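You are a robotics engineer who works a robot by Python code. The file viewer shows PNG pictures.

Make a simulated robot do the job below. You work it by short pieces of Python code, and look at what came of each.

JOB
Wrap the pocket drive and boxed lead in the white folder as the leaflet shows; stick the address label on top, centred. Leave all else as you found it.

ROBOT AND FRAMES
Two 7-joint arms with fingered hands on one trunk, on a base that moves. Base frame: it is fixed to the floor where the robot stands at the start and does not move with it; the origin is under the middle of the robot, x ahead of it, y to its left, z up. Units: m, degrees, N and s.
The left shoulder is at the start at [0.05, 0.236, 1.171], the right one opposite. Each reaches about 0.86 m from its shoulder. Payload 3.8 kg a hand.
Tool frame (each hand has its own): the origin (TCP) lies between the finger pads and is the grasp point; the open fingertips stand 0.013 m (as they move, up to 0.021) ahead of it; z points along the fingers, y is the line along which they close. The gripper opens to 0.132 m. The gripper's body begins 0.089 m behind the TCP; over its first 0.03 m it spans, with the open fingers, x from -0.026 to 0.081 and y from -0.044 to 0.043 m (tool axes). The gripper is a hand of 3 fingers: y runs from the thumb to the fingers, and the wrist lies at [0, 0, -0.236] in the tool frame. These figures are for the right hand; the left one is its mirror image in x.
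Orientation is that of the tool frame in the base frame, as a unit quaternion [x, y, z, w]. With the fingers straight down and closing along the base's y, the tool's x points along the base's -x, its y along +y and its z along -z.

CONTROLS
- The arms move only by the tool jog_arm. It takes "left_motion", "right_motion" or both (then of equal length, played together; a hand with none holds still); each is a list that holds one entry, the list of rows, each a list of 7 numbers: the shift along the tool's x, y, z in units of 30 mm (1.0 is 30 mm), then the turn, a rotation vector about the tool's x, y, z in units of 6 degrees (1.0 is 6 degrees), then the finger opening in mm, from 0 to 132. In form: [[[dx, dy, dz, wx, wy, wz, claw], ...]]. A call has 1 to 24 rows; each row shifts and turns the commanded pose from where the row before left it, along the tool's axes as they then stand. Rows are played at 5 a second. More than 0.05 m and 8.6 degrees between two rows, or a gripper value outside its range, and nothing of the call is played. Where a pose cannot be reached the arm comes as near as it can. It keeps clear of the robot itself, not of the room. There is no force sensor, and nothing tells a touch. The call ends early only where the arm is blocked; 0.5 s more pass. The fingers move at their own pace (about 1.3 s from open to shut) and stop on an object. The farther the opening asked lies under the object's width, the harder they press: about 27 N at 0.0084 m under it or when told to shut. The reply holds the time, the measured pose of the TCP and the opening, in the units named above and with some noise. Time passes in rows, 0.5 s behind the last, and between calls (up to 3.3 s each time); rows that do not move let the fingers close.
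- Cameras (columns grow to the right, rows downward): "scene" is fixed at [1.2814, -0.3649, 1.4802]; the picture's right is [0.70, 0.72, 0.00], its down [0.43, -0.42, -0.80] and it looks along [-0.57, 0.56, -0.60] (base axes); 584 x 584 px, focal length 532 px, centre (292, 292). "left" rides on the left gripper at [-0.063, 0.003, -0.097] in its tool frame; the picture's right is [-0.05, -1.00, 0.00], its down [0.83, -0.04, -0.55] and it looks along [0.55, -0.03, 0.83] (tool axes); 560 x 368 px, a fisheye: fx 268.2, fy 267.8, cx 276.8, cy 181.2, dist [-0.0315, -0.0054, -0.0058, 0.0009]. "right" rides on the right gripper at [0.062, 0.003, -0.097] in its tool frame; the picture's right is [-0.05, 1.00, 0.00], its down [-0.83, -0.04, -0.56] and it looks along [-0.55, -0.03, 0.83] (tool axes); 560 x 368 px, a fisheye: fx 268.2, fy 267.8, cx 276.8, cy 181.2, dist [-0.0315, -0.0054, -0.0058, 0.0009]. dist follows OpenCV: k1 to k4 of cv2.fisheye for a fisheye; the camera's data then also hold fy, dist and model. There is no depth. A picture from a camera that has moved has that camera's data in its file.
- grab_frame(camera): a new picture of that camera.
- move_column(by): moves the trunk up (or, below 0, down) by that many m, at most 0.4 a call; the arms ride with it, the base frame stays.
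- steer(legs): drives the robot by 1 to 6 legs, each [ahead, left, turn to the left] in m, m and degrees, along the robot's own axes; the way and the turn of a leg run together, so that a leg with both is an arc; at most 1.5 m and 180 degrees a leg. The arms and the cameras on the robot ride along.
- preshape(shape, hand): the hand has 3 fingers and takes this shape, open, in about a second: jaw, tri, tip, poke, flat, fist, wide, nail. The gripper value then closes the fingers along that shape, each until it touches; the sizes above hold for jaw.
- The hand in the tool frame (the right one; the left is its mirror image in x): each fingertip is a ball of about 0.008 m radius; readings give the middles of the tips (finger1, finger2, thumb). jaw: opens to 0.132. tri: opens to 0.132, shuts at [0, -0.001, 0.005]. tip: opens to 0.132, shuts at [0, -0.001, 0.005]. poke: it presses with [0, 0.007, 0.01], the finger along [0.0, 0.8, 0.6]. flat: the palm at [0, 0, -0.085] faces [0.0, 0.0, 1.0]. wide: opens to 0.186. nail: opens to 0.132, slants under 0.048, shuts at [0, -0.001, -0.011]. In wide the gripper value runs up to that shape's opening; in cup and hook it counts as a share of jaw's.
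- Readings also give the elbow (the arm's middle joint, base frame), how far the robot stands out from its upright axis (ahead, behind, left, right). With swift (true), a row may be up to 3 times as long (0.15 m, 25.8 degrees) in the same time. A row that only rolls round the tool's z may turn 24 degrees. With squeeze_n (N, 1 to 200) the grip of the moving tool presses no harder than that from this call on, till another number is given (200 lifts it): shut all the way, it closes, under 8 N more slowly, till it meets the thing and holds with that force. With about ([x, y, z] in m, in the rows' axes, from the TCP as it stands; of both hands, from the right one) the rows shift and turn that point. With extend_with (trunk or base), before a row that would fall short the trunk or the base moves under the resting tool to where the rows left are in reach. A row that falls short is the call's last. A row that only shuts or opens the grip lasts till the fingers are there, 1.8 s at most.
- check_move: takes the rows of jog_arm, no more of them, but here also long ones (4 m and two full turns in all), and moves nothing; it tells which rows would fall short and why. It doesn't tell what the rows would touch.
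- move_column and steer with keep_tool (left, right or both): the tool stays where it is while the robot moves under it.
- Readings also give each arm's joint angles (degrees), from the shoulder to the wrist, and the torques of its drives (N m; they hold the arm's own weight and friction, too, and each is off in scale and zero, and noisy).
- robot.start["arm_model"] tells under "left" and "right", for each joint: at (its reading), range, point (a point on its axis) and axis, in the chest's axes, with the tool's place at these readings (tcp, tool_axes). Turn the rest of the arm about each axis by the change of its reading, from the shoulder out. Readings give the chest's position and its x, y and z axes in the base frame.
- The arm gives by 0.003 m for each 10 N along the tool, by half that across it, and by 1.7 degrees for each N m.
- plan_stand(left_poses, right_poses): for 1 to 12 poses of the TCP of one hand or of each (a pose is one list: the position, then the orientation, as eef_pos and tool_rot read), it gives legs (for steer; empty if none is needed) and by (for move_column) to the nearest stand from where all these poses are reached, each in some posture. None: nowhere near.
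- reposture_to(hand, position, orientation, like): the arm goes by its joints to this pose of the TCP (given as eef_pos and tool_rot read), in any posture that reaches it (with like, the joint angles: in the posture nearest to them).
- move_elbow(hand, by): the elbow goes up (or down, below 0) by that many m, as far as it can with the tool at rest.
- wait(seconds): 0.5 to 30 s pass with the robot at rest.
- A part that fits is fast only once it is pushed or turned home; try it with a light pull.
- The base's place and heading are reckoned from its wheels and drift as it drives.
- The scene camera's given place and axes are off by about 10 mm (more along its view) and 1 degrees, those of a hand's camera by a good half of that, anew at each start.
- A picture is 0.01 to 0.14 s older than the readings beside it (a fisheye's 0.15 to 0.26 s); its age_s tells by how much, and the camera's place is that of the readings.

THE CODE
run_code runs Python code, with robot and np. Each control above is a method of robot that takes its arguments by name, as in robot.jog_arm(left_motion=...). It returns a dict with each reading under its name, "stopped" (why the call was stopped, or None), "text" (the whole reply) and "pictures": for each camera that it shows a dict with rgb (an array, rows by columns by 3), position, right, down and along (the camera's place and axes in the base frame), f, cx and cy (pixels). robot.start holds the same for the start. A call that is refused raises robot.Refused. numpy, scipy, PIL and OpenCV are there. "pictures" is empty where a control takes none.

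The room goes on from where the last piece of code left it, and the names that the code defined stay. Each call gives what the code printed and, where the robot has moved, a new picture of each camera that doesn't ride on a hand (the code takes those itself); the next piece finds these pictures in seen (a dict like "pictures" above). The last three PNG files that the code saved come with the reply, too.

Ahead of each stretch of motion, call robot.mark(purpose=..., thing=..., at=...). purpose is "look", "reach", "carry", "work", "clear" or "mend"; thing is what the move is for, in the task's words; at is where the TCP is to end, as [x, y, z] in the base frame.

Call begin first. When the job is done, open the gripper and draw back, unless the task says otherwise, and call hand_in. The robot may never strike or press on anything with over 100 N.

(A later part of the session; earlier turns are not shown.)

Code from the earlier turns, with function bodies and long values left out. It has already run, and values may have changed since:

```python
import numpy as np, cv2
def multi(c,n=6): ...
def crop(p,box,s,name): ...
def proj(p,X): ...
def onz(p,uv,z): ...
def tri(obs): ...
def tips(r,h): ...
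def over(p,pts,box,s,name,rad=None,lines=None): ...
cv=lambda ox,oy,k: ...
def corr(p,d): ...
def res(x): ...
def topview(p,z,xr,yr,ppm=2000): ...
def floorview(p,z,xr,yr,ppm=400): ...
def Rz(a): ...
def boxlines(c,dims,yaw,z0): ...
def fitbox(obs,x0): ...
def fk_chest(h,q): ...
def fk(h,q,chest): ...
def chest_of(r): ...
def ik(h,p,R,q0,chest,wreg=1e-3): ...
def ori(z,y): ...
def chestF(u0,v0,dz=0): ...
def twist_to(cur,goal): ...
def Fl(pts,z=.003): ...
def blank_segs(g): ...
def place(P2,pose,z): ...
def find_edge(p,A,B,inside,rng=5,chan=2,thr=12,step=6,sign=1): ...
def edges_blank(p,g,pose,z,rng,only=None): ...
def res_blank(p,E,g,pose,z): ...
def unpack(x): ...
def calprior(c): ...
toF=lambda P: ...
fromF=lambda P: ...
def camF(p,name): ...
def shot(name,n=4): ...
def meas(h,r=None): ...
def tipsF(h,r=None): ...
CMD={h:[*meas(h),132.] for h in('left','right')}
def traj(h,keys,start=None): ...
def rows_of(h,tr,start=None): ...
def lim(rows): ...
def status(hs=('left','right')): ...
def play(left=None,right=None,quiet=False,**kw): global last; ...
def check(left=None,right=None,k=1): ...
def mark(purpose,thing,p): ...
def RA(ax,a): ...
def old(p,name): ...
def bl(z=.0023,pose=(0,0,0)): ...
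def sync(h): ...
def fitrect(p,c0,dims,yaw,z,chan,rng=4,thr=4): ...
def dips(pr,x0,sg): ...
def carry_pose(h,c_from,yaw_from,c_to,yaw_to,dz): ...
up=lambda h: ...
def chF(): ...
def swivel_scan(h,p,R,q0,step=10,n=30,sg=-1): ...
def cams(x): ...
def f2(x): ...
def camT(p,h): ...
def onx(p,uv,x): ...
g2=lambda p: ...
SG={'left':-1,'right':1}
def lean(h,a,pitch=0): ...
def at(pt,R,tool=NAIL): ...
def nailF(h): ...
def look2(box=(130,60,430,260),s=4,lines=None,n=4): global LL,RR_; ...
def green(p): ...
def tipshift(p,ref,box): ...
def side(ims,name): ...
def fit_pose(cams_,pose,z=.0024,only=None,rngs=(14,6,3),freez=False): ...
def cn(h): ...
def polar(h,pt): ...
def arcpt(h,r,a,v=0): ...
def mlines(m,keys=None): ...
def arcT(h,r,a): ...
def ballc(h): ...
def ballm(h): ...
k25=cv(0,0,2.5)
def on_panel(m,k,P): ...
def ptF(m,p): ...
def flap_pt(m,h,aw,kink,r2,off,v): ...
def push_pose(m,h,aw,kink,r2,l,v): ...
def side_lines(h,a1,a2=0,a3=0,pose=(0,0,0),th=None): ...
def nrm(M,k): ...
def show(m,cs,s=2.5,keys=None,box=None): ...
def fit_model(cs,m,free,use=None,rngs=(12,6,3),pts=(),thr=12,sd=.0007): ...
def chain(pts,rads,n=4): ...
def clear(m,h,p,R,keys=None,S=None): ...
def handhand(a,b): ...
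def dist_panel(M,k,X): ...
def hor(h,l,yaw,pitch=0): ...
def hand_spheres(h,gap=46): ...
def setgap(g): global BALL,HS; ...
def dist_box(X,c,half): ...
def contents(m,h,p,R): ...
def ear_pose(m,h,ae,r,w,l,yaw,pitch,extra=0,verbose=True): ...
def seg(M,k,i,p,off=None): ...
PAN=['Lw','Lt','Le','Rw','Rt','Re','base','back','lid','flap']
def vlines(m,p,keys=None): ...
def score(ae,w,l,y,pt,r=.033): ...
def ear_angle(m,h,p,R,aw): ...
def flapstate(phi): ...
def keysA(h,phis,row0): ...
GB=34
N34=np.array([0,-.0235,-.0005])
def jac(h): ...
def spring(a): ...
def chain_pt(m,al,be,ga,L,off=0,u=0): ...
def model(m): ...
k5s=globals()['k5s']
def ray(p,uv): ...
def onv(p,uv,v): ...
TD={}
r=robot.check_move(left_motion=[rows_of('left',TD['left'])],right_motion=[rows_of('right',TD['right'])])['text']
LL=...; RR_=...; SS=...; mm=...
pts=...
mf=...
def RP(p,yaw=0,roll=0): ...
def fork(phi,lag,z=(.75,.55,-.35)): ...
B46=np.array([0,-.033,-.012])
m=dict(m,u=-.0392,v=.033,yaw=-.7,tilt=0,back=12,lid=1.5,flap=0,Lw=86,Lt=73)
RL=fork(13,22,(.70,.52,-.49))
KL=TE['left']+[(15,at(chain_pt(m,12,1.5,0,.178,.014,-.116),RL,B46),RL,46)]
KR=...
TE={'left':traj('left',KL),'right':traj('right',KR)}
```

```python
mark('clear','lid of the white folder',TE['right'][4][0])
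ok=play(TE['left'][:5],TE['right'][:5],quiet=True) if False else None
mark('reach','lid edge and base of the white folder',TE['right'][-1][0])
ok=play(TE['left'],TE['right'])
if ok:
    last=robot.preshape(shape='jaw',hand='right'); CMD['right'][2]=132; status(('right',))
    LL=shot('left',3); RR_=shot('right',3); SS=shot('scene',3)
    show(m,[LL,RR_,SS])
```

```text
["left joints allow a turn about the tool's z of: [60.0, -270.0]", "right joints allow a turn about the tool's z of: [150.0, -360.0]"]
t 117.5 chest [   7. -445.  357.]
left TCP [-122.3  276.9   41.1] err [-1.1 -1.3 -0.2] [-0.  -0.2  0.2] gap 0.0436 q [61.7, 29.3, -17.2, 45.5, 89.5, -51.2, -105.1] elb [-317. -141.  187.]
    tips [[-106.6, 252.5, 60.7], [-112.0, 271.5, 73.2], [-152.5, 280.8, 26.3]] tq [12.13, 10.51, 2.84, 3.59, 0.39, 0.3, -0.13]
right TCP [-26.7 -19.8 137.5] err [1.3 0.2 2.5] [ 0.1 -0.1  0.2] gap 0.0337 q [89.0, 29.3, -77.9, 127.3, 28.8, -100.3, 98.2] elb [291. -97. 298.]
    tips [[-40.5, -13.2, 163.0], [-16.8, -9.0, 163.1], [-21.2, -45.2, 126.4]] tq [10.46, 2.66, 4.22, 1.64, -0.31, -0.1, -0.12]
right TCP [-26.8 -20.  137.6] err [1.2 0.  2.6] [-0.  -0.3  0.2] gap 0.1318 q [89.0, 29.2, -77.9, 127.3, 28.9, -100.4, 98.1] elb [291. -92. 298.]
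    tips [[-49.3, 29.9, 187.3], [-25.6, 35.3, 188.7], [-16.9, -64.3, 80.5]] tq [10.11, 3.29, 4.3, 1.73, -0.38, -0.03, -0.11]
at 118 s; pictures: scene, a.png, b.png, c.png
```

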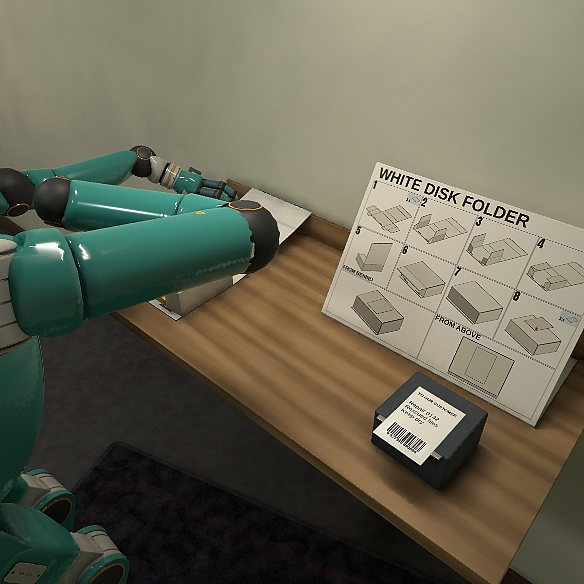

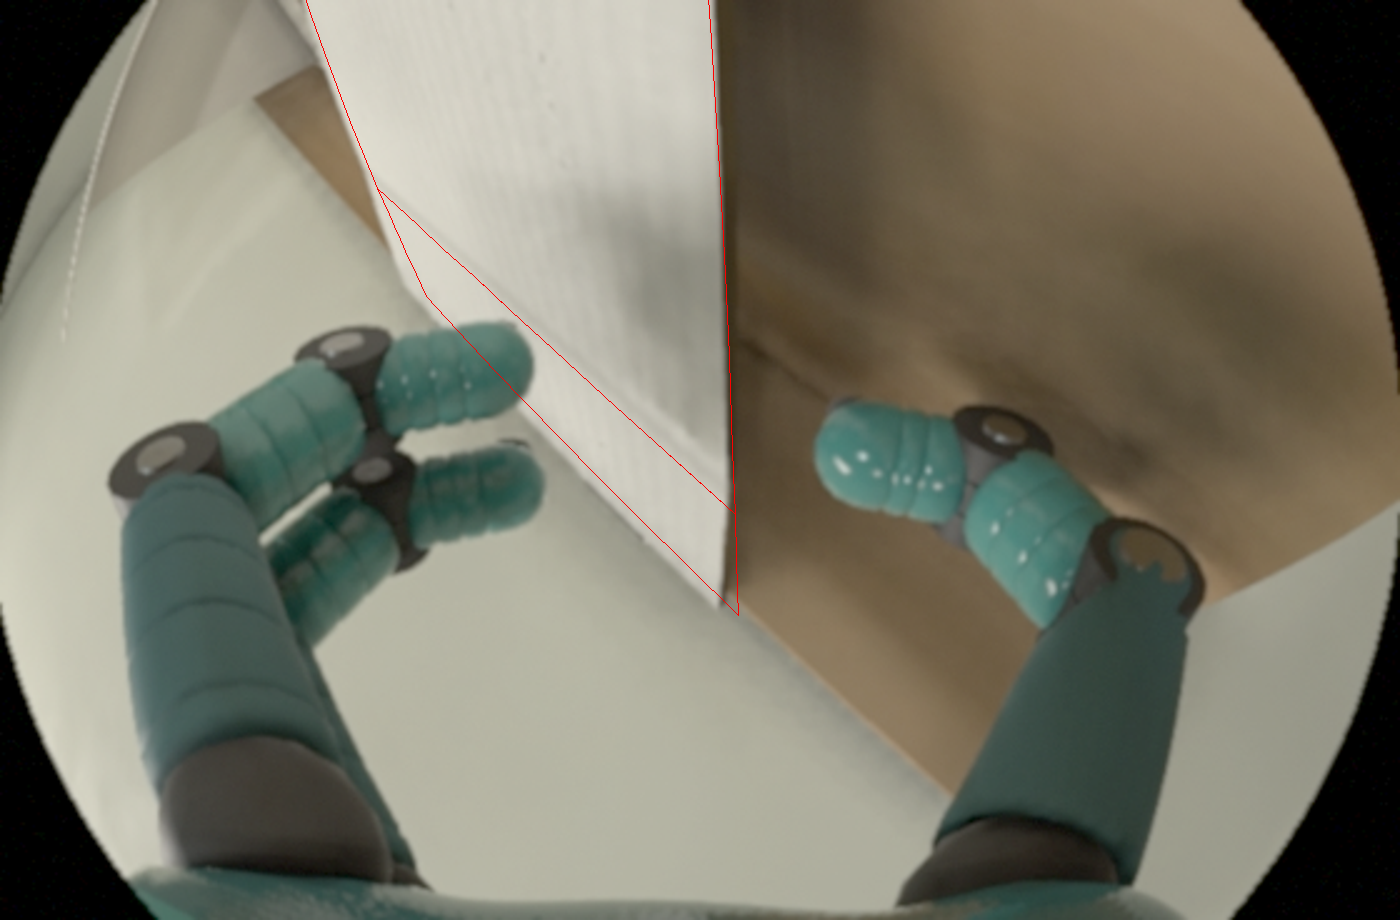

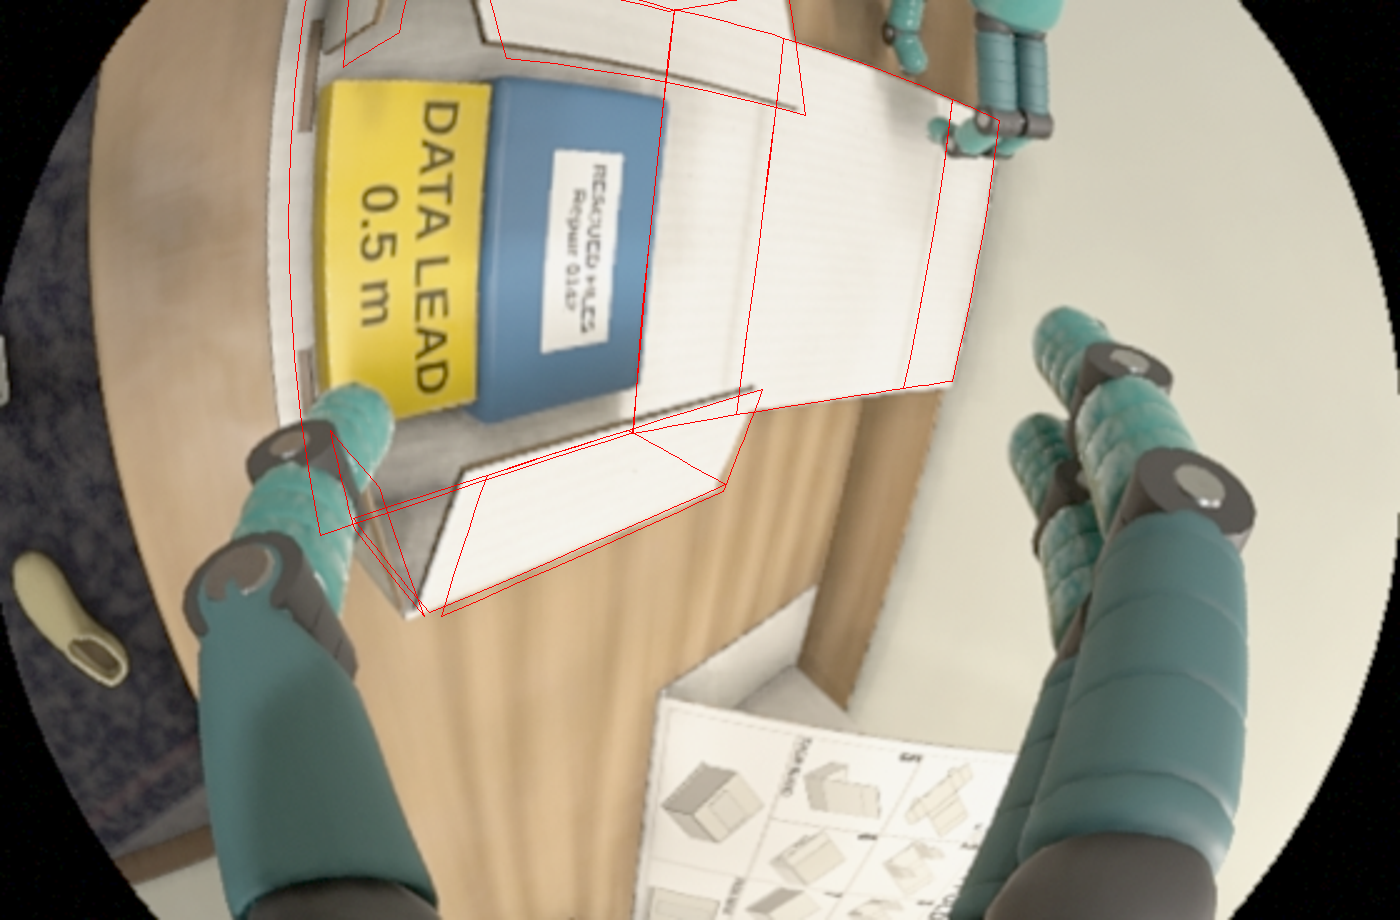

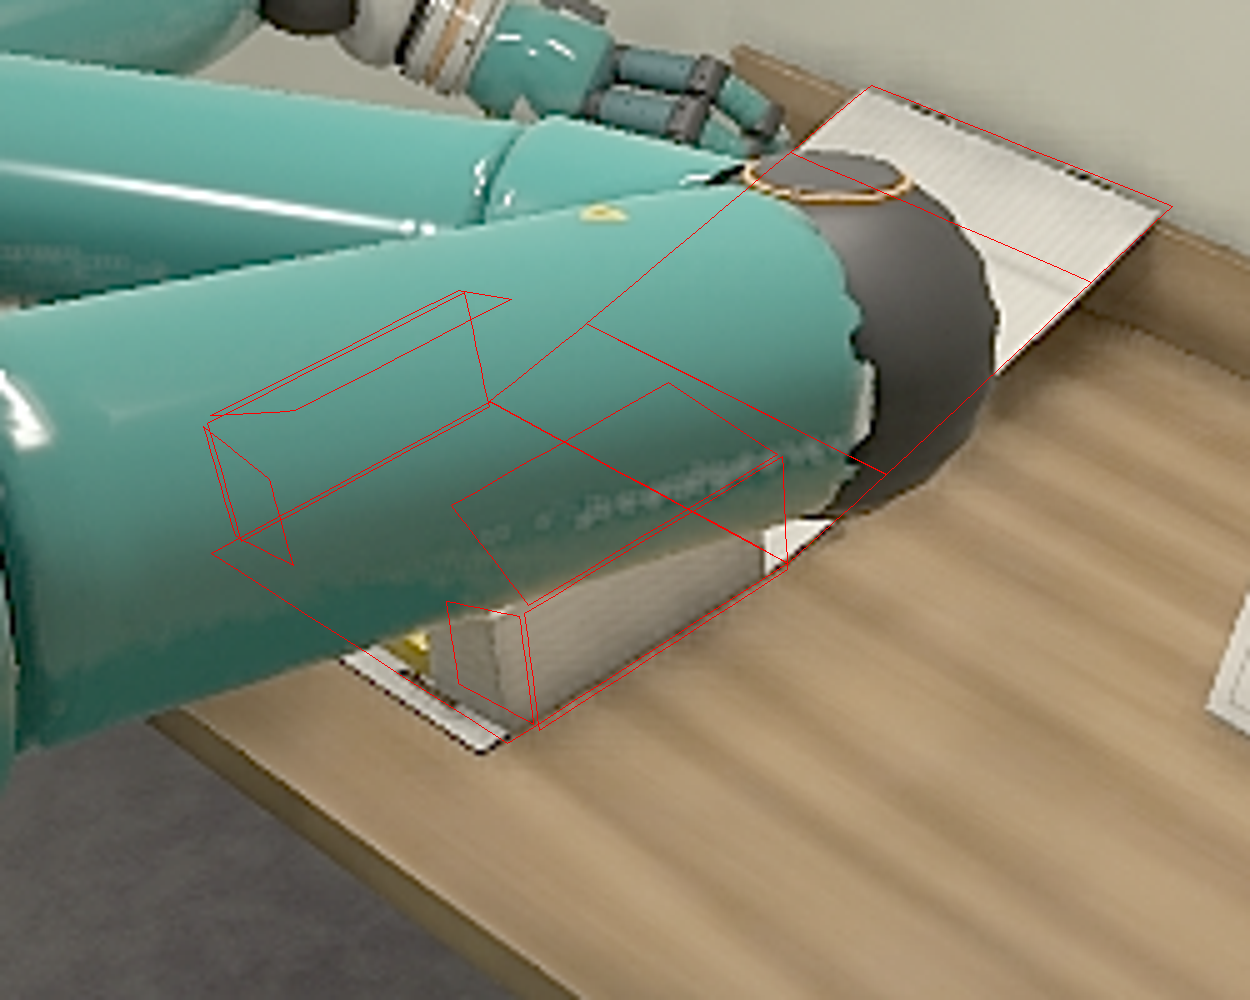

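```python
mm=dict(m,v=.024,u=-.041,yaw=-1.5)
pts=[(2,'base',1,k5s(480,753)),(1,'flap',2,k25(951,382)),(1,'Rt',1,k25(463,467)),(1,'Rt',2,k25(752,385)),(1,'Lt',1,k25(481,42)),(1,'Lt',2,k25(800,110)),(0,'flap',3,k25(719,607))]
fr=['u','v','yaw','back','lid','flap','Lw','Rw','Lt','Rt']
mf=fit_model([LL,RR_,SS],mm,fr[:6]+['Lt','Rt'],use={},pts=pts,rngs=(0,),sd=.0015)
mf=fit_model([LL,RR_,SS],mf,fr+['Le','Re'],use={'base':[0],'back':[1,3],'lid':[1,3],'flap':[1,2,3],'Rt':[0,1,3],'Lt':[0,1,2],'Le':[1],'Rw':[2]},pts=pts,rngs=(5,3,3),sd=.0015)
show(mf,[LL,RR_,SS])
inbox=lambda X,m:np.round((np.array(X)-[m['u'],m['v'],0])@Rz(m['yaw'])*1000,1).tolist()
print('lead',[inbox(onz(RR_,k25(*uv),.0143),mf) for uv in[(332,82),(490,85),(474,400),(328,300)]])
print('drive',[inbox(onz(RR_,k25(*uv),.0173),mf) for uv in[(500,80),(667,97),(638,383),(487,424)]])
p,R=meas('right')
def onx(cam,uv,x):
    d=ray(cam,k25(*uv))@R; o=(cam['position']-p)@R; return np.round((o+d*(x-o[0])/d[0])*1000,1)
print('thumb PIP,DIP,tip',onx(RR_,(243,570),.011),onx(RR_,(289,445),.0095),onx(RR_,(352,420),0))
print('finger PIP,DIP,tip',onx(RR_,(1198,487),.023),onx(RR_,(1128,361),.0215),onx(RR_,(1068,342),.012))
print(np.round((tipsF('right')-p)@R*1000,1))
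```

```text
{'u': -41.8, 'v': 24.7, 'yaw': -1.3, 'back': 11.2, 'lid': 2.4, 'flap': 1.4, 'Lt': 74.6, 'Rt': 75.5} n 31 res 0.18 [-2.4  0.3 -0.8  0.6 -1.9 -0.9  0.5  0.8 -0. ]
{'u': -42.7, 'v': 24.5, 'yaw': -1.7, 'back': 8.4, 'lid': 5.8, 'flap': 3.3, 'Lw': 86.7, 'Rw': 86.4, 'Lt': 71.6, 'Rt': 74.7, 'Le': 89.9, 'Re': 84.0} n 329 res 0.14 [ 0.8  3.7 -1.3 -0.4 -1.6 -0.9 -0.3 -0.1  0.2]
lead [[-46.8, -65.8, 14.3], [-47.6, -12.8, 14.3], [59.0, -12.6, 14.3], [17.0, -64.3, 14.3]]
drive [[-49.2, -11.1, 17.3], [-52.0, 63.1, 17.3], [65.8, 64.1, 17.3], [67.7, -9.1, 17.3]]
thumb PIP,DIP,tip [ 11.  -53.5 -47.9] [  9.5 -64.  -17.2] [  0.  -66.    6.3]
finger PIP,DIP,tip [ 23.   52.9 -52.5] [ 21.5  63.3 -21.2] [12.  69.2  5.4]
[[ 11.8  72.7   6.3]
 [-12.5  74.    5.8]
 [ -0.6 -72.8   4.5]]
at 118 s; pictures: a.png, b.png, c.png
```

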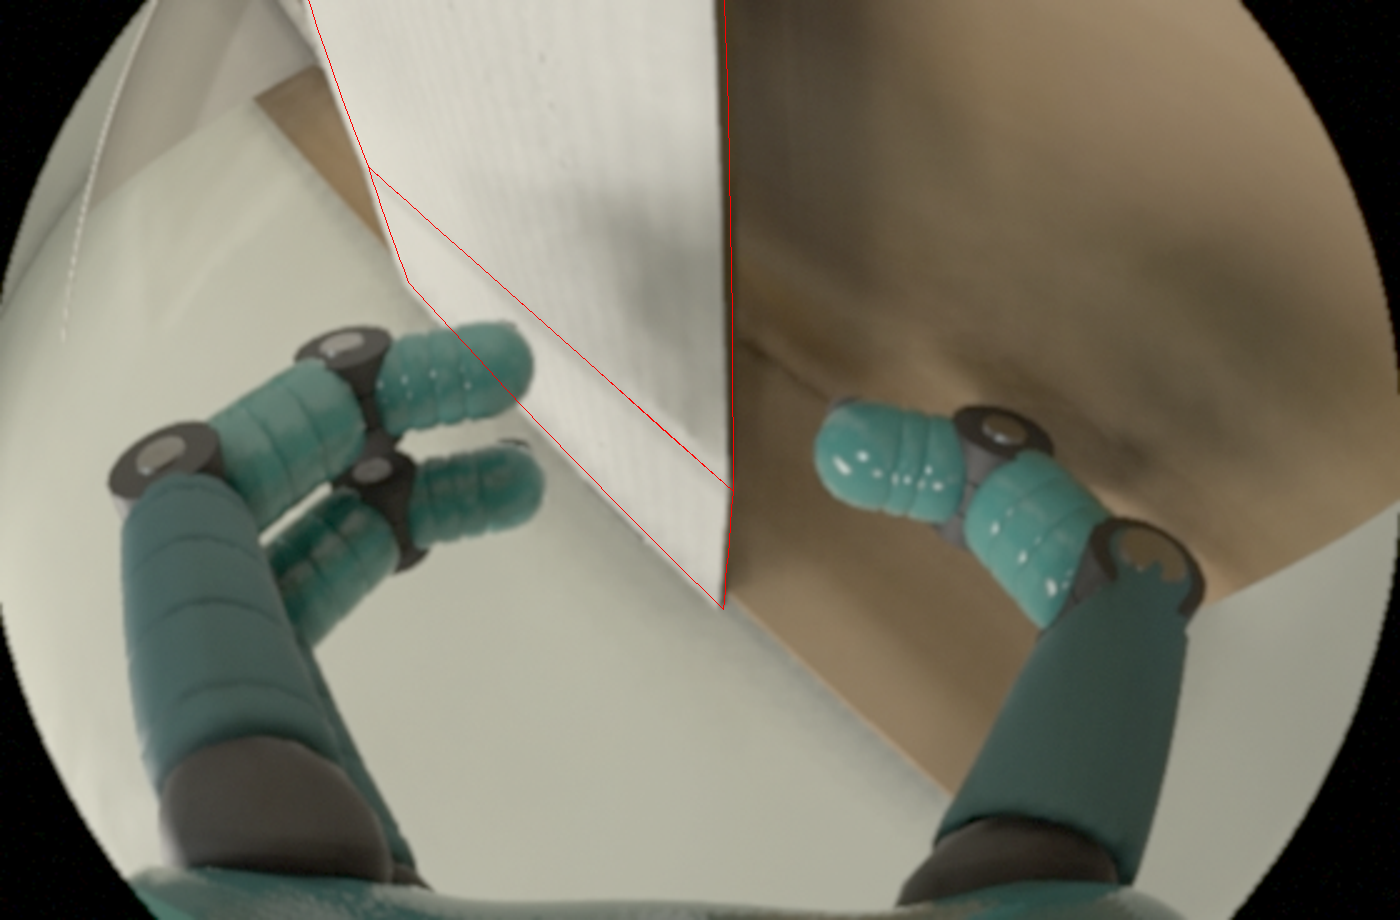

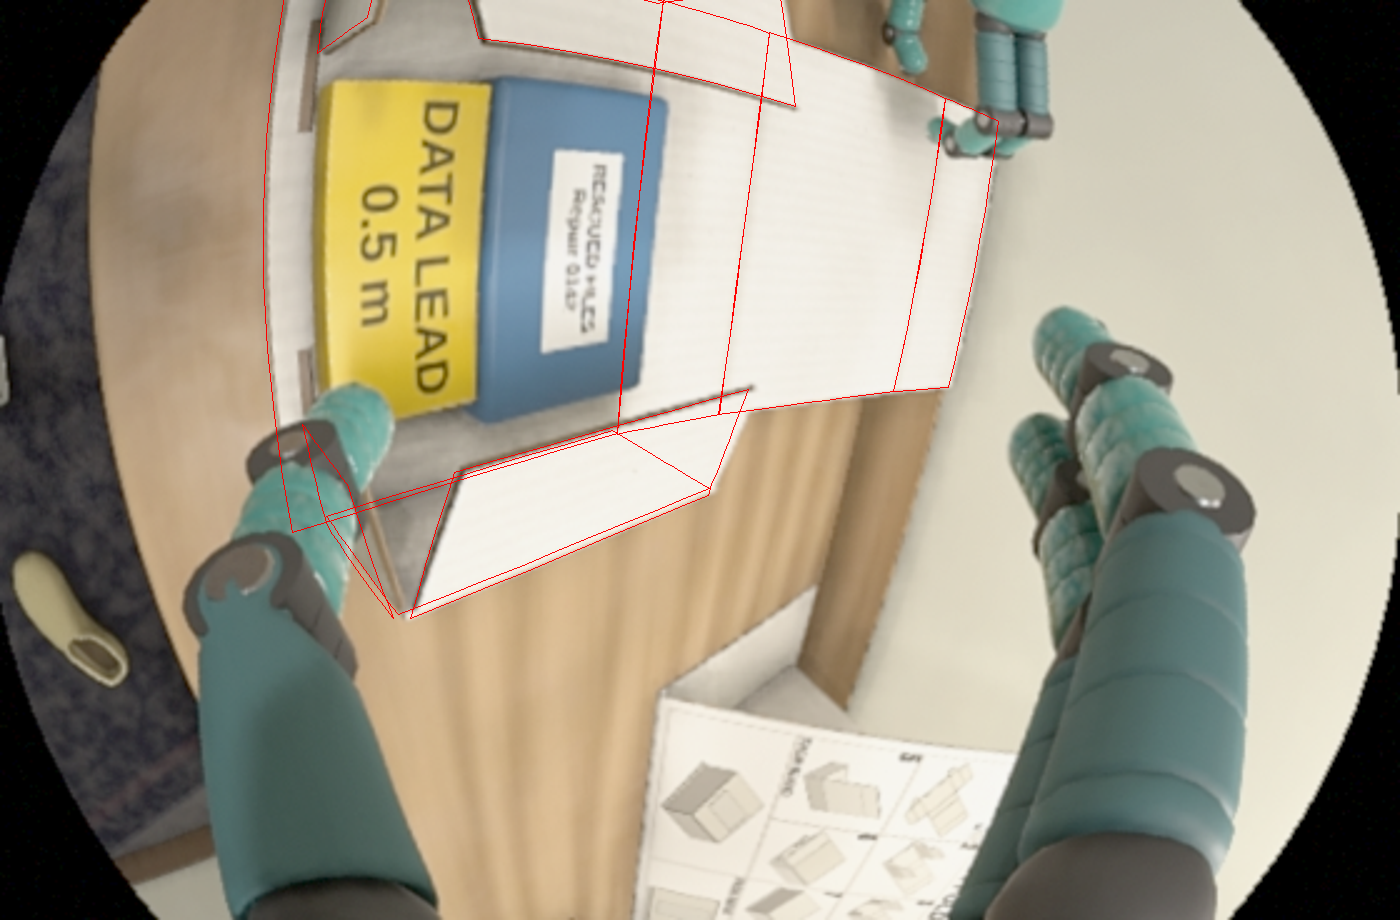

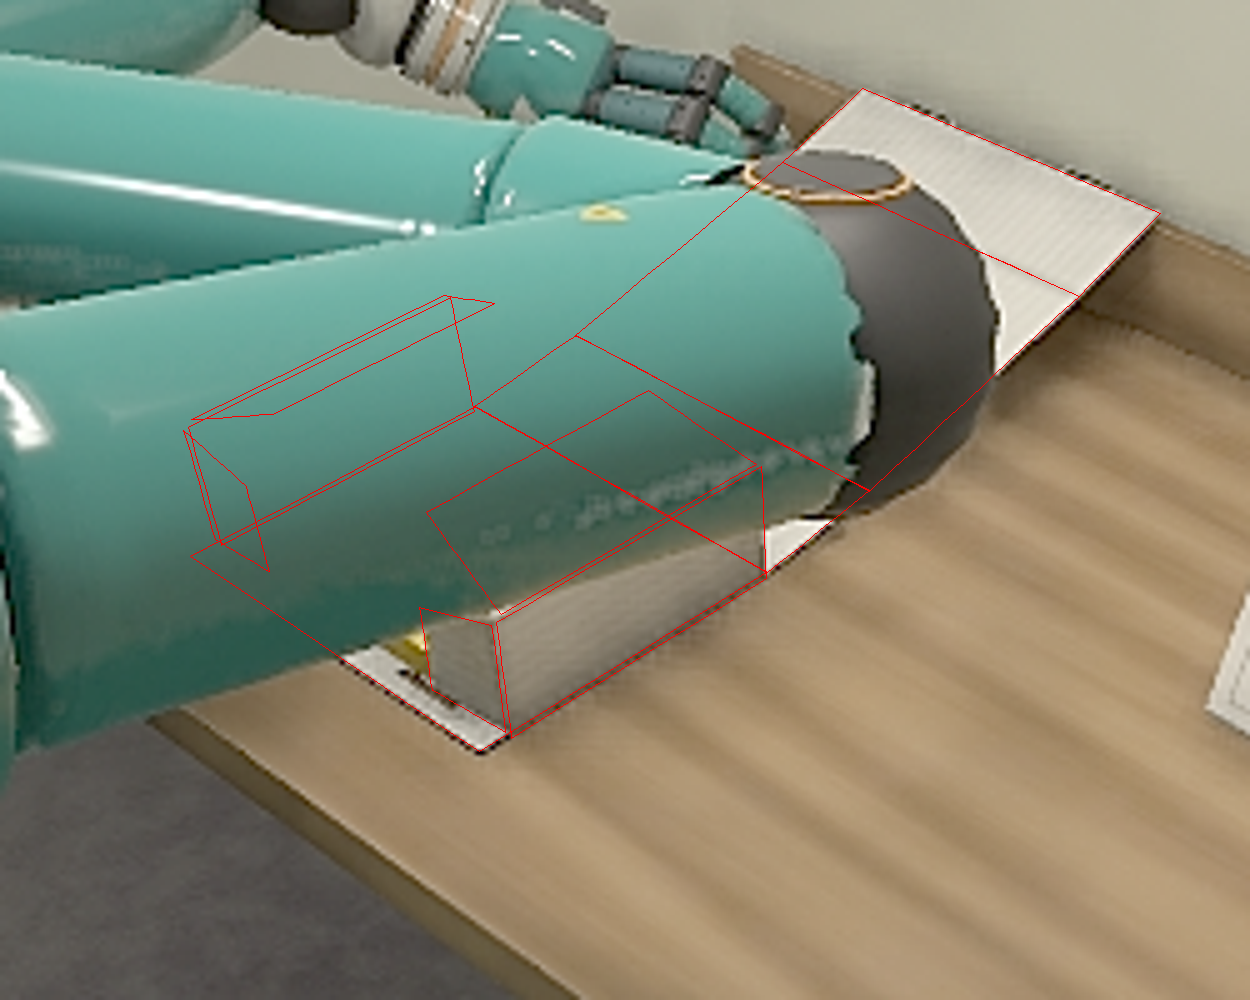

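```python
m=dict(mf,u=-.0422,v=.0245,yaw=-1.5,back=10.5,lid=3,flap=2,tilt=0)
_hs_nail=hand_spheres; SHAPE={'left':'nail','right':'jaw'}
JP={'g':[0,70,132],'pip':[(37,-44),(54,-50),(55,-50)],'dip':[(23,-14),(52,-18),(66,-19)]}
def hand_spheres(h,gap=46):
    if SHAPE[h]=='nail': return _hs_nail(h,gap)
    f=lambda k:[np.interp(gap,JP['g'],[q[i] for q in JP[k]]) for i in(0,1)]
    (py,pz),(dy,dz)=f('pip'),f('dip')
    S=chain([(0,-9-gap/2,4),(0,-dy-1,dz+1),(0,-py-1,pz+2),(0,-28,-98)],[8,9.5,11,11])
    for x in(12,-12): S+=chain([(x,8+gap/2,5),(x,dy,dz),(x,py,pz),(x,28,-98)],[7.5,9,10.5,10.5])
    S=np.array(S)/1000
    if h=='left': S[:,0]*=-1
    return np.r_[S,_hs_nail(h,46)[len(S):]]
def hh(a,b):
    SA,SB=hand_spheres('left',a[2]),hand_spheres('right',b[2]); A=a[0]+SA[:,:3]@a[1].T; B=b[0]+SB[:,:3]@b[1].T
    d=np.linalg.norm(A[:,None]-B[None],axis=2)-SA[:,3:]-SB[:,3]; return round(float(d.min())*1000,1),tuple(map(int,np.unravel_index(d.argmin(),d.shape)))
def worst(m,h,t,keys=PAN,skip=()):
    S=hand_spheres(h,t[2]); idx=[i for i in range(len(S)) if i not in skip]
    c=clear(m,h,t[0],t[1],keys,S[idx]); k=min(c,key=lambda k:c[k][0]); return c[k][0],k,idx[c[k][1]]
TH_=lambda g:np.array([0,-.009-g/2000,.004]); FI_=lambda g:np.array([0,.008+g/2000,.005])
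RS=RP(52,14); GS=8
PS=at(ptF(m,[.010,-.040,.0143+.008-.0035]),RS,TH_(GS))
TR=traj('right',[(6,PS+np.array([.002,-.012,.055]),RP(51,13),30),(12,PS,RS,GS)])
LH=.180; UH=-.074
hookR=lambda phi:fork(phi,np.interp(phi,[13,60,146],[22,5,-22]),np.array([np.interp(phi,[13,60,146],x) for x in([.70,.78,.78],[.52,.50,.55],[-.49,-.37,-.28])]))
p0=at(chain_pt(m,10.5,3,0,LH,.0135,UH),hookR(13),B46)
TLf=traj('left',[(6,p0,hookR(13),46)])
print([worst(m,'right',t) for t in TR]); print([worst(m,'left',t) for t in TLf])
AB=[(17,9),(32,14),(50,17),(64,23),(76,34),(85,47),(88,58)]
K=[(r,at(chain_pt(m,a,b,0,LH-.004*i/6,.0095,UH),hookR(a+b),B46),hookR(a+b),46) for i,((a,b),r) in enumerate(zip(AB,[3,6,9,12,15,18,21]))]
TW=traj('left',K,TLf[-1])
for (a,b),k in zip(AB,K):
    mm=dict(m,back=a,lid=b,flap=0); t=(k[1],k[2],46)
    print(a,b,np.round(k[1]*1000),'L',worst(mm,'left',t,skip=(0,1,2)),'R',worst(mm,'right',TR[-1]),'hh',hh(t,TR[-1]))
print(contents(m,'right',*TR[-1][:2]))
check(TLf,TR); check(TLf+TW,TR)
```

```text
[(31.2, 'Rt', 0), (28.2, 'Rt', 0), (25.8, 'Rt', 0), (24.8, 'Rt', 0), (25.4, 'Rt', 1), (26.6, 'Rt', 1), (24.9, 'Rt', 24), (21.8, 'Rt', 24), (20.1, 'Rt', 27), (18.5, 'Rt', 29), (12.2, 'base', 4), (8.5, 'base', 4)]
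[(6.8, 'desk', 4), (6.4, 'lid', 0), (4.3, 'lid', 0), (4.2, 'lid', 0), (4.1, 'lid', 0), (4.1, 'lid', 0)]
17 9 [-79. 257.  73.] L (3.1, 'lid', 5) R (8.5, 'base', 4) hh (164.6, (45, 12))
32 14 [-81. 222. 117.] L (3.5, 'lid', 5) R (8.5, 'base', 4) hh (160.4, (45, 16))
50 17 [-84. 171. 151.] L (4.6, 'lid', 6) R (8.5, 'base', 4) hh (127.3, (20, 20))
64 23 [-87. 118. 163.] L (6.2, 'lid', 6) R (8.5, 'base', 4) hh (91.8, (19, 20))
76 34 [-92.  60. 155.] L (9.4, 'lid', 3) R (8.5, 'base', 4) hh (54.1, (16, 20))
85 47 [-97.  14. 130.] L (11.0, 'lid', 3) R (8.5, 'base', 4) hh (24.2, (32, 45))
88 58 [-99.  -6. 107.] L (-2.9, 'Lt', 13) R (8.5, 'base', 4) hh (13.9, (31, 45))
-6.7
left 12 (np.float64(9.7), np.float64(0.2))
right 12 (np.float64(11.9), np.float64(0.6))
every row is in reach
left fingertips at the last pose, as now bent (base frame): [[0.415, 0.31, 0.862], [0.408, 0.328, 0.875], [0.367, 0.332, 0.828]]
right fingertips at the last pose, as now bent (base frame): [[0.45, 0.101, 0.888], [0.473, 0.109, 0.888], [0.492, 0.02, 0.773]]
left 27 (np.float64(21.4), np.float64(5.5))
right 27 (np.float64(11.9), np.float64(0.6))
every row is in reach
left fingertips at the last pose, as now bent (base frame): [[0.406, 0.031, 0.883], [0.421, 0.022, 0.9], [0.393, 0.067, 0.933]]
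right fingertips at the last pose, as now bent (base frame): [[0.45, 0.101, 0.888], [0.472, 0.109, 0.888], [0.492, 0.02, 0.774]]
at 118 s; pictures: scene
```

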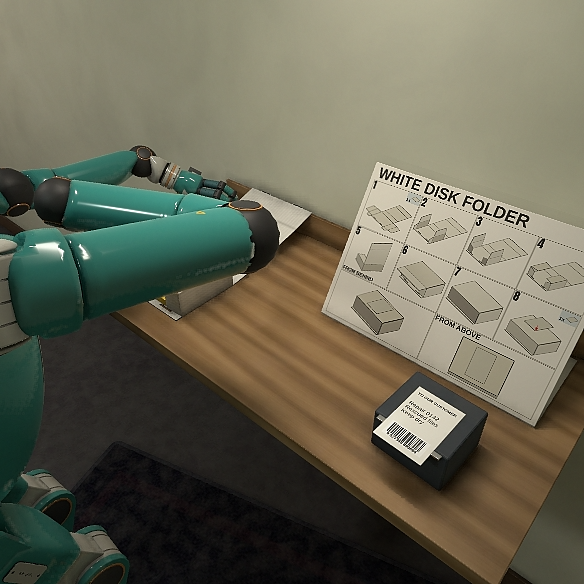

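```python
RS=RP(47,14); GS=10; UH=-.076
PS=at(ptF(m,[.012,-.034,.0143+.008]),RS,TH_(GS))
TR=traj('right',[(5,PS+np.array([.001,-.014,.062]),RP(48,13),45),(11,PS+[0,-.002,.012],RS,GS)])
p0=at(chain_pt(m,10.5,3,0,LH,.0125,UH),hookR(13),B46)
TLf=traj('left',[(7,p0,hookR(13),46)])
print([worst(m,'right',t) for t in TR])
mark('reach','lid edge and base of the white folder',TR[-1][0])
ok=play(TLf,TR,squeeze_n=25)
LL=shot('left',3); RR_=shot('right',3); SS=shot('scene',3)
show(m,[LL,RR_,SS])
p,R=meas('right'); print(np.round((tipsF('right')-p)@R*1000,1))
```

```text
[(30.9, 'Rt', 0), (27.4, 'Rt', 0), (24.7, 'Rt', 0), (23.7, 'Rt', 0), (23.7, 'Rt', 1), (24.1, 'Rt', 2), (25.5, 'Rt', 24), (21.6, 'Rt', 24), (20.1, 'Rt', 26), (19.2, 'Rt', 27), (18.6, 'Rt', 28)]
["left joints allow a turn about the tool's z of: [70.0, -270.0]", "right joints allow a turn about the tool's z of: [140.0, -360.0]"]
t 121.1 chest [   7. -445.  357.]
left TCP [-81.3 271.8  41.4] err [-0.6  0.1 -0.2] [-0.1 -0.1  0.1] gap 0.0437 q [61.6, 26.9, -19.4, 49.0, 86.2, -48.9, -100.3] elb [-304. -141.  181.]
    tips [[-66.0, 247.2, 61.0], [-71.1, 266.3, 73.5], [-111.8, 276.0, 25.5]] tq [12.22, 9.2, 2.89, 3.57, 0.38, 0.34, -0.12]
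right TCP [-32.6  -5.3  48.1] err [-0.1  0.   0.8] [-0.4 -0.  -0. ] gap 0.0097 q [82.5, 27.6, -86.4, 118.1, 19.3, -89.7, 98.6] elb [ 294. -105.  254.]
    tips [[-45.2, -0.5, 50.7], [-22.4, 4.1, 51.1], [-32.3, -9.6, 42.2]] tq [10.17, 2.86, 4.34, 3.04, -0.35, -0.03, -0.08]
[[ 11.3   7.    3.6]
 [-12.    7.    3. ]
 [  0.6  -7.2   0.9]]
at 121 s; pictures: scene, a.png, b.png, c.png
```

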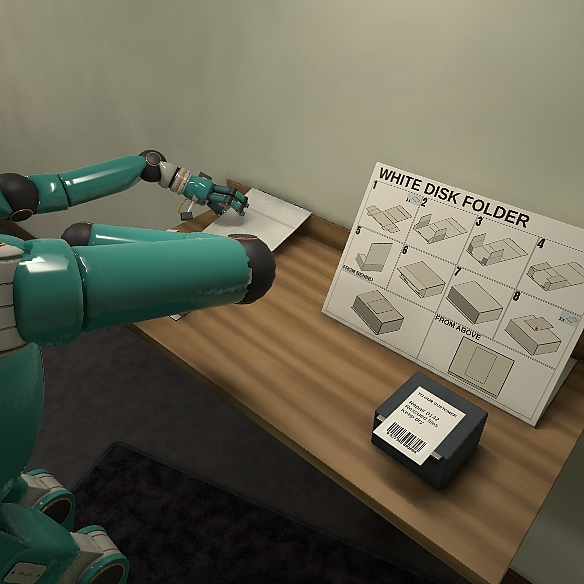

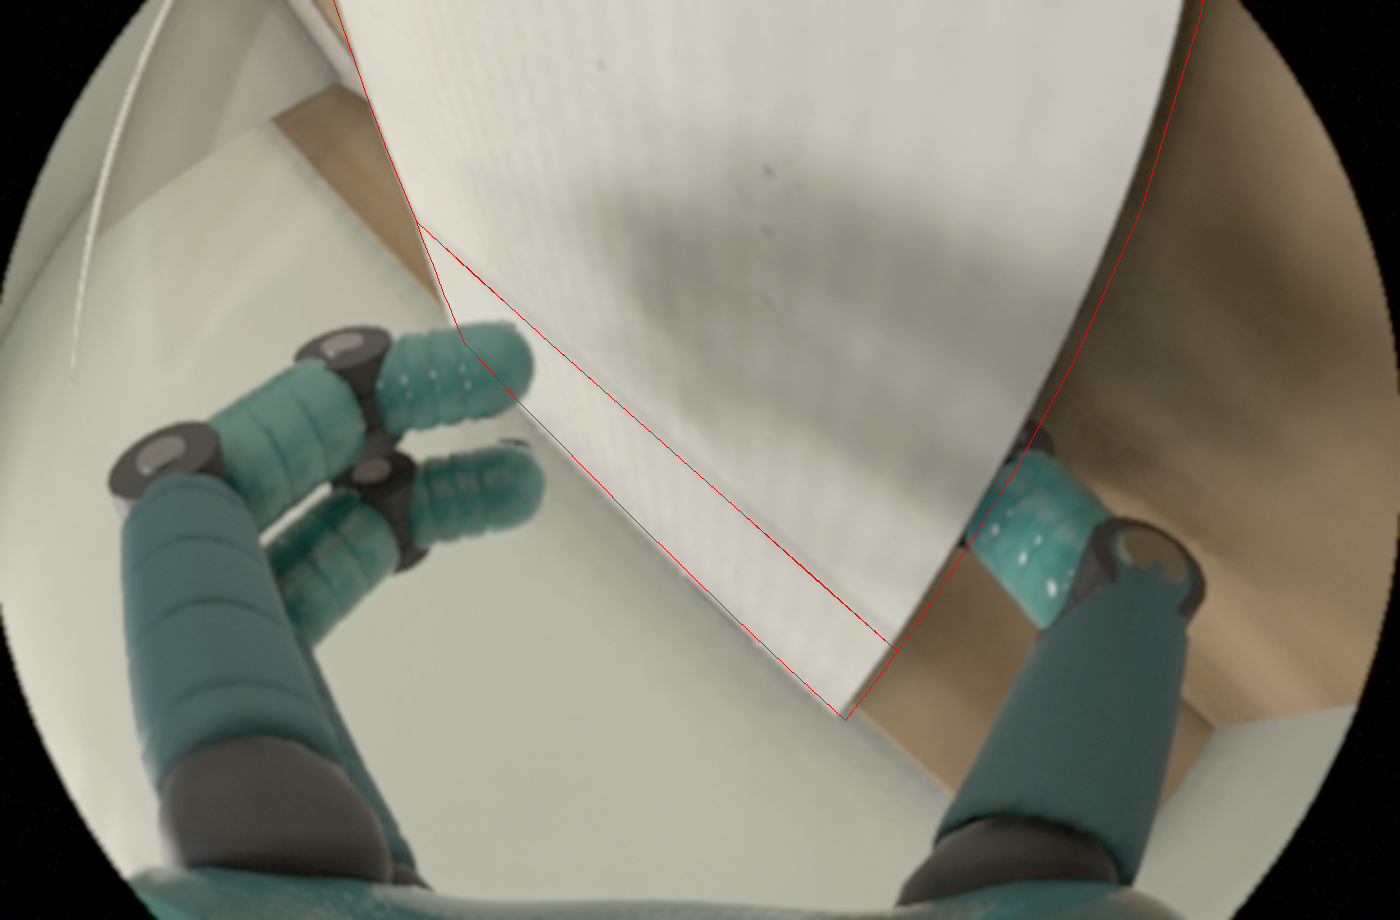

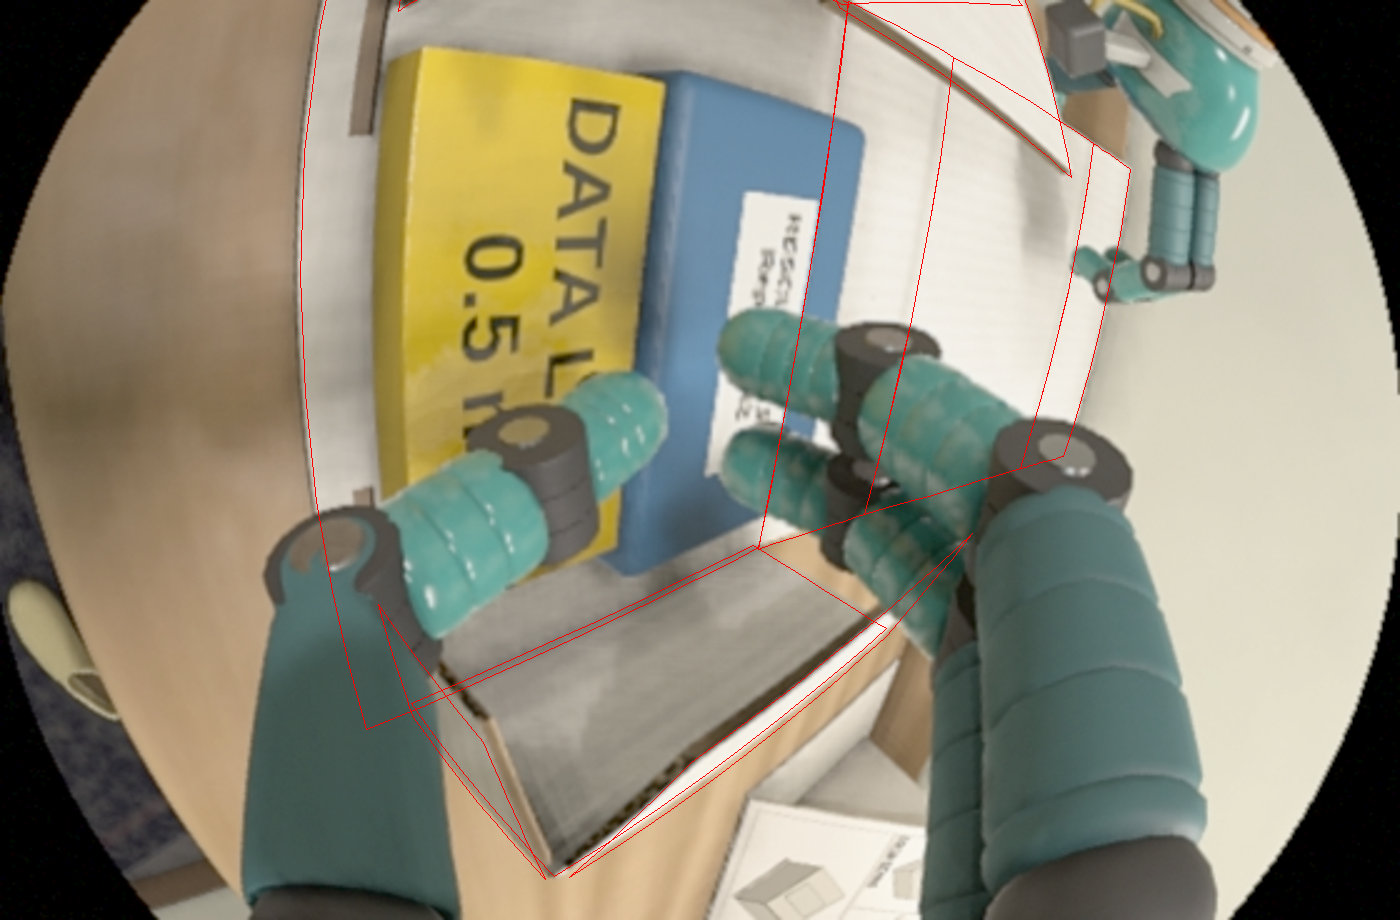

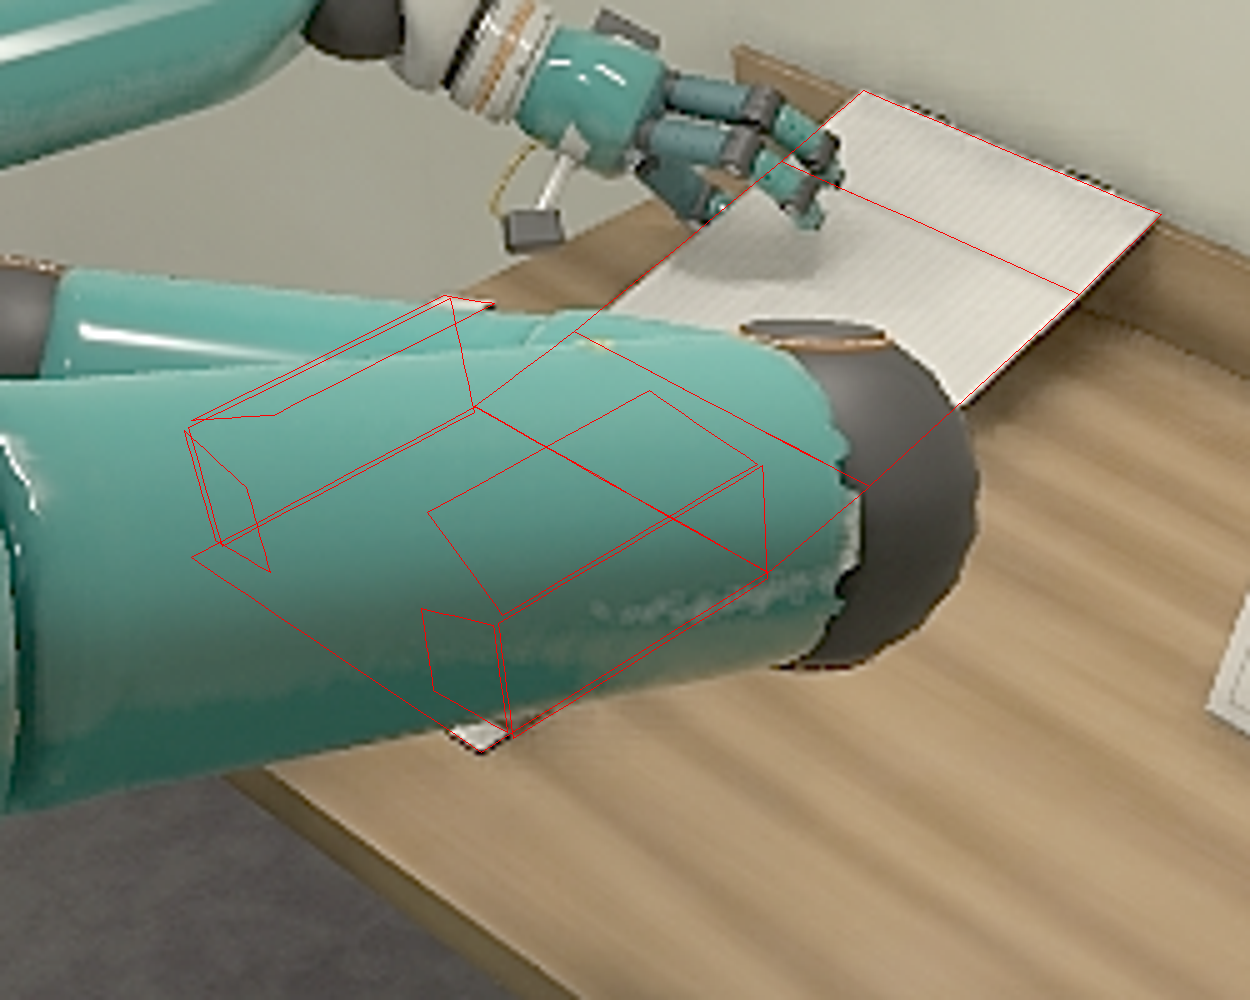

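```python
p,R=CMD['right'][:2]
print('thumb PIP,DIP,tip',onx(RR_,(326,548),.011),onx(RR_,(522,432),.0095),onx(RR_,(620,418),0))
print('finger PIP,DIP,tip',onx(RR_,(1066,455),.023),onx(RR_,(888,340),.0215),onx(RR_,(762,350),.012))
g=robot.grab_frame(camera='right'); print([k for k in g]); print(g['text'][:1500])
S=hand_spheres('right',10); over(g2(RR_),(p+S[:36,:3]@R.T)[[0,4,8,12,16,20]],(0,0,560,368),2.5,'a.png',rad=.009)
```

```text
thumb PIP,DIP,tip [ 11.  -43.9 -43.4] [  9.5 -24.4 -16. ] [  0.  -13.    2.9]
finger PIP,DIP,tip [ 23.   39.3 -45.2] [ 21.5  27.2 -14.4] [12.  11.3  3. ]
['stopped', 'text', 'taken', 'pictures']
taken
at 121 s; pictures: a.png
```

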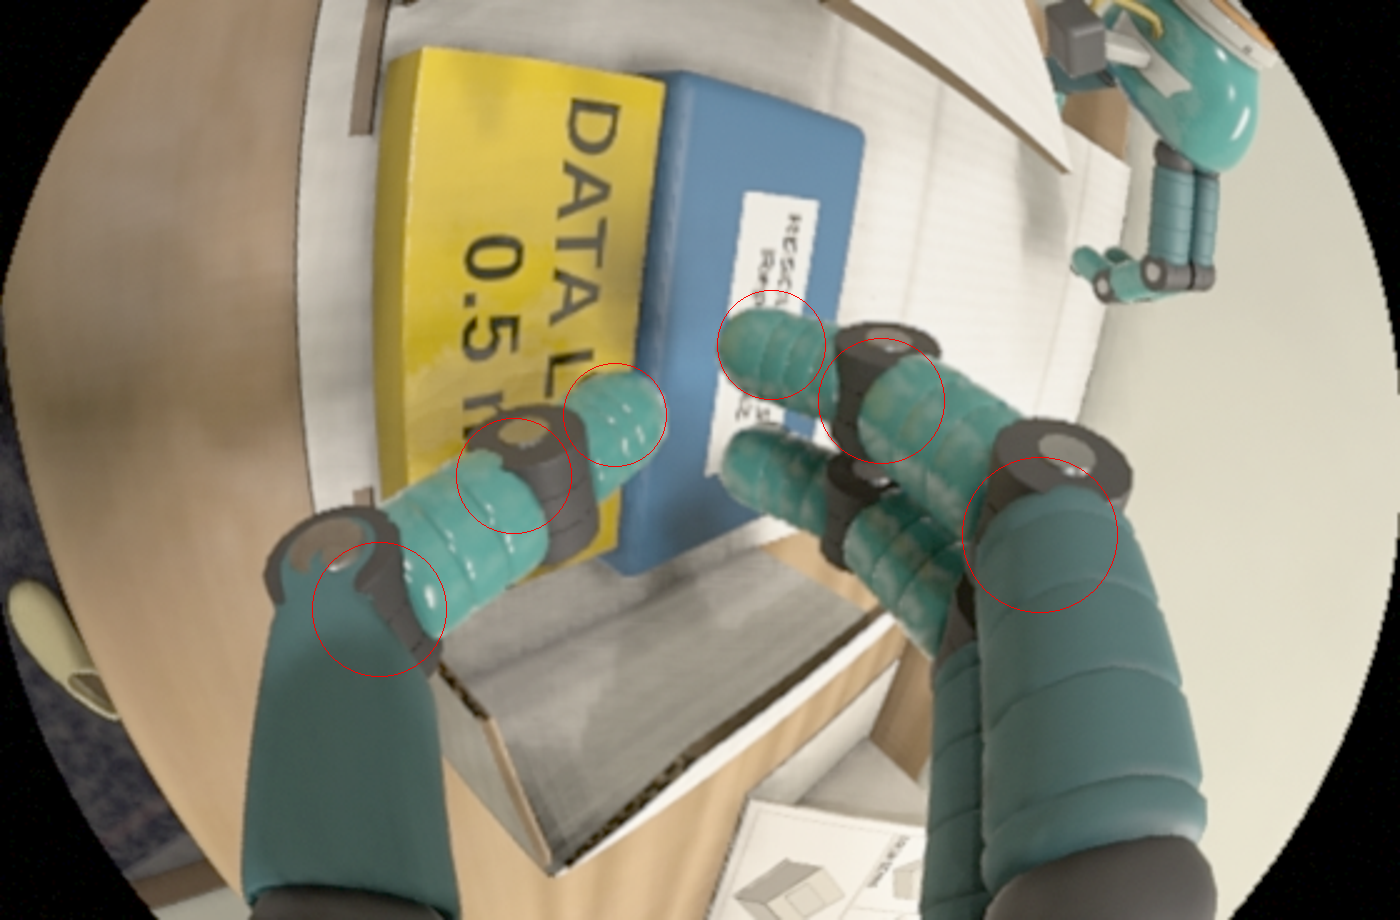

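```python
Bg=lambda g:np.array([0,-.033+(46-g)/2000,-.012])
PSd=PS+[0,0,-.0045]
TR=traj('right',[(4,PSd,RS,GS)])
hookR=lambda phi:fork(phi,np.interp(phi,[13,60,146],[22,5,-26]),np.array([np.interp(phi,[13,60,146],x) for x in([.70,.78,.80],[.52,.50,.52],[-.49,-.37,-.28])]))
AB=[(11,3),(20,10),(34,14),(50,17),(64,23),(76,34),(85,47),(88,57)]; GG=[46,46,42,36,30,28,28,28]; rows=[4,7,9,12,15,18,21,24]
K=[(r,at(chain_pt(m,a,b,0,LH-.003*i/7,.0095,UH),hookR(a+b),Bg(g)),hookR(a+b),g) for i,((a,b),r,g) in enumerate(zip(AB,rows,GG))]
TW=traj('left',K)
for (a,b),k in zip(AB,K):
    mm=dict(m,back=a,lid=b,flap=0); t=k[1:]
    print(a,b,np.round(k[1]*1000),'L',worst(mm,'left',t,skip=range(0,3)),worst(mm,'left',t,skip=range(0,12)),'R',worst(mm,'right',TR[-1],['lid','flap','Rt','Lt','Le','Re']),'hh',hh(t,TR[-1]))
check(TW,TR)
```

```text
11 3 [-81. 270.  46.] L (4.2, 'lid', 5) (21.6, 'lid', 12) R (9.8, 'desk', 0) hh (158.3, (45, 12))
20 10 [-81. 251.  83.] L (3.7, 'lid', 5) (22.6, 'lid', 12) R (9.8, 'desk', 0) hh (157.8, (45, 16))
34 14 [-84. 219. 121.] L (4.3, 'lid', 5) (23.0, 'lid', 12) R (9.8, 'desk', 0) hh (153.4, (20, 20))
50 17 [-88. 175. 150.] L (6.0, 'lid', 5) (22.6, 'lid', 12) R (9.8, 'desk', 0) hh (125.0, (20, 20))
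64 23 [-93. 125. 164.] L (7.8, 'lid', 3) (19.9, 'lid', 24) R (9.8, 'desk', 0) hh (98.2, (19, 20))
76 34 [-97.  67. 160.] L (9.5, 'lid', 3) (19.5, 'lid', 24) R (9.8, 'desk', 0) hh (66.4, (16, 20))
85 47 [-101.   20.  137.] L (10.9, 'lid', 3) (19.6, 'lid', 24) R (9.8, 'desk', 0) hh (30.0, (32, 45))
88 57 [-103.   -1.  117.] L (8.0, 'Lt', 16) (8.0, 'Lt', 16) R (9.8, 'desk', 0) hh (14.2, (30, 45))
left 24 (np.float64(25.6), np.float64(7.1))
right 24 (np.float64(5.4), np.float64(0.0))
every row is in reach
left fingertips at the last pose, as now bent (base frame): [[0.403, 0.034, 0.894], [0.417, 0.026, 0.912], [0.388, 0.074, 0.942]]
right fingertips at the last pose, as now bent (base frame): [[0.465, 0.069, 0.837], [0.487, 0.077, 0.837], [0.48, 0.062, 0.828]]
at 121 s; pictures: scene
```

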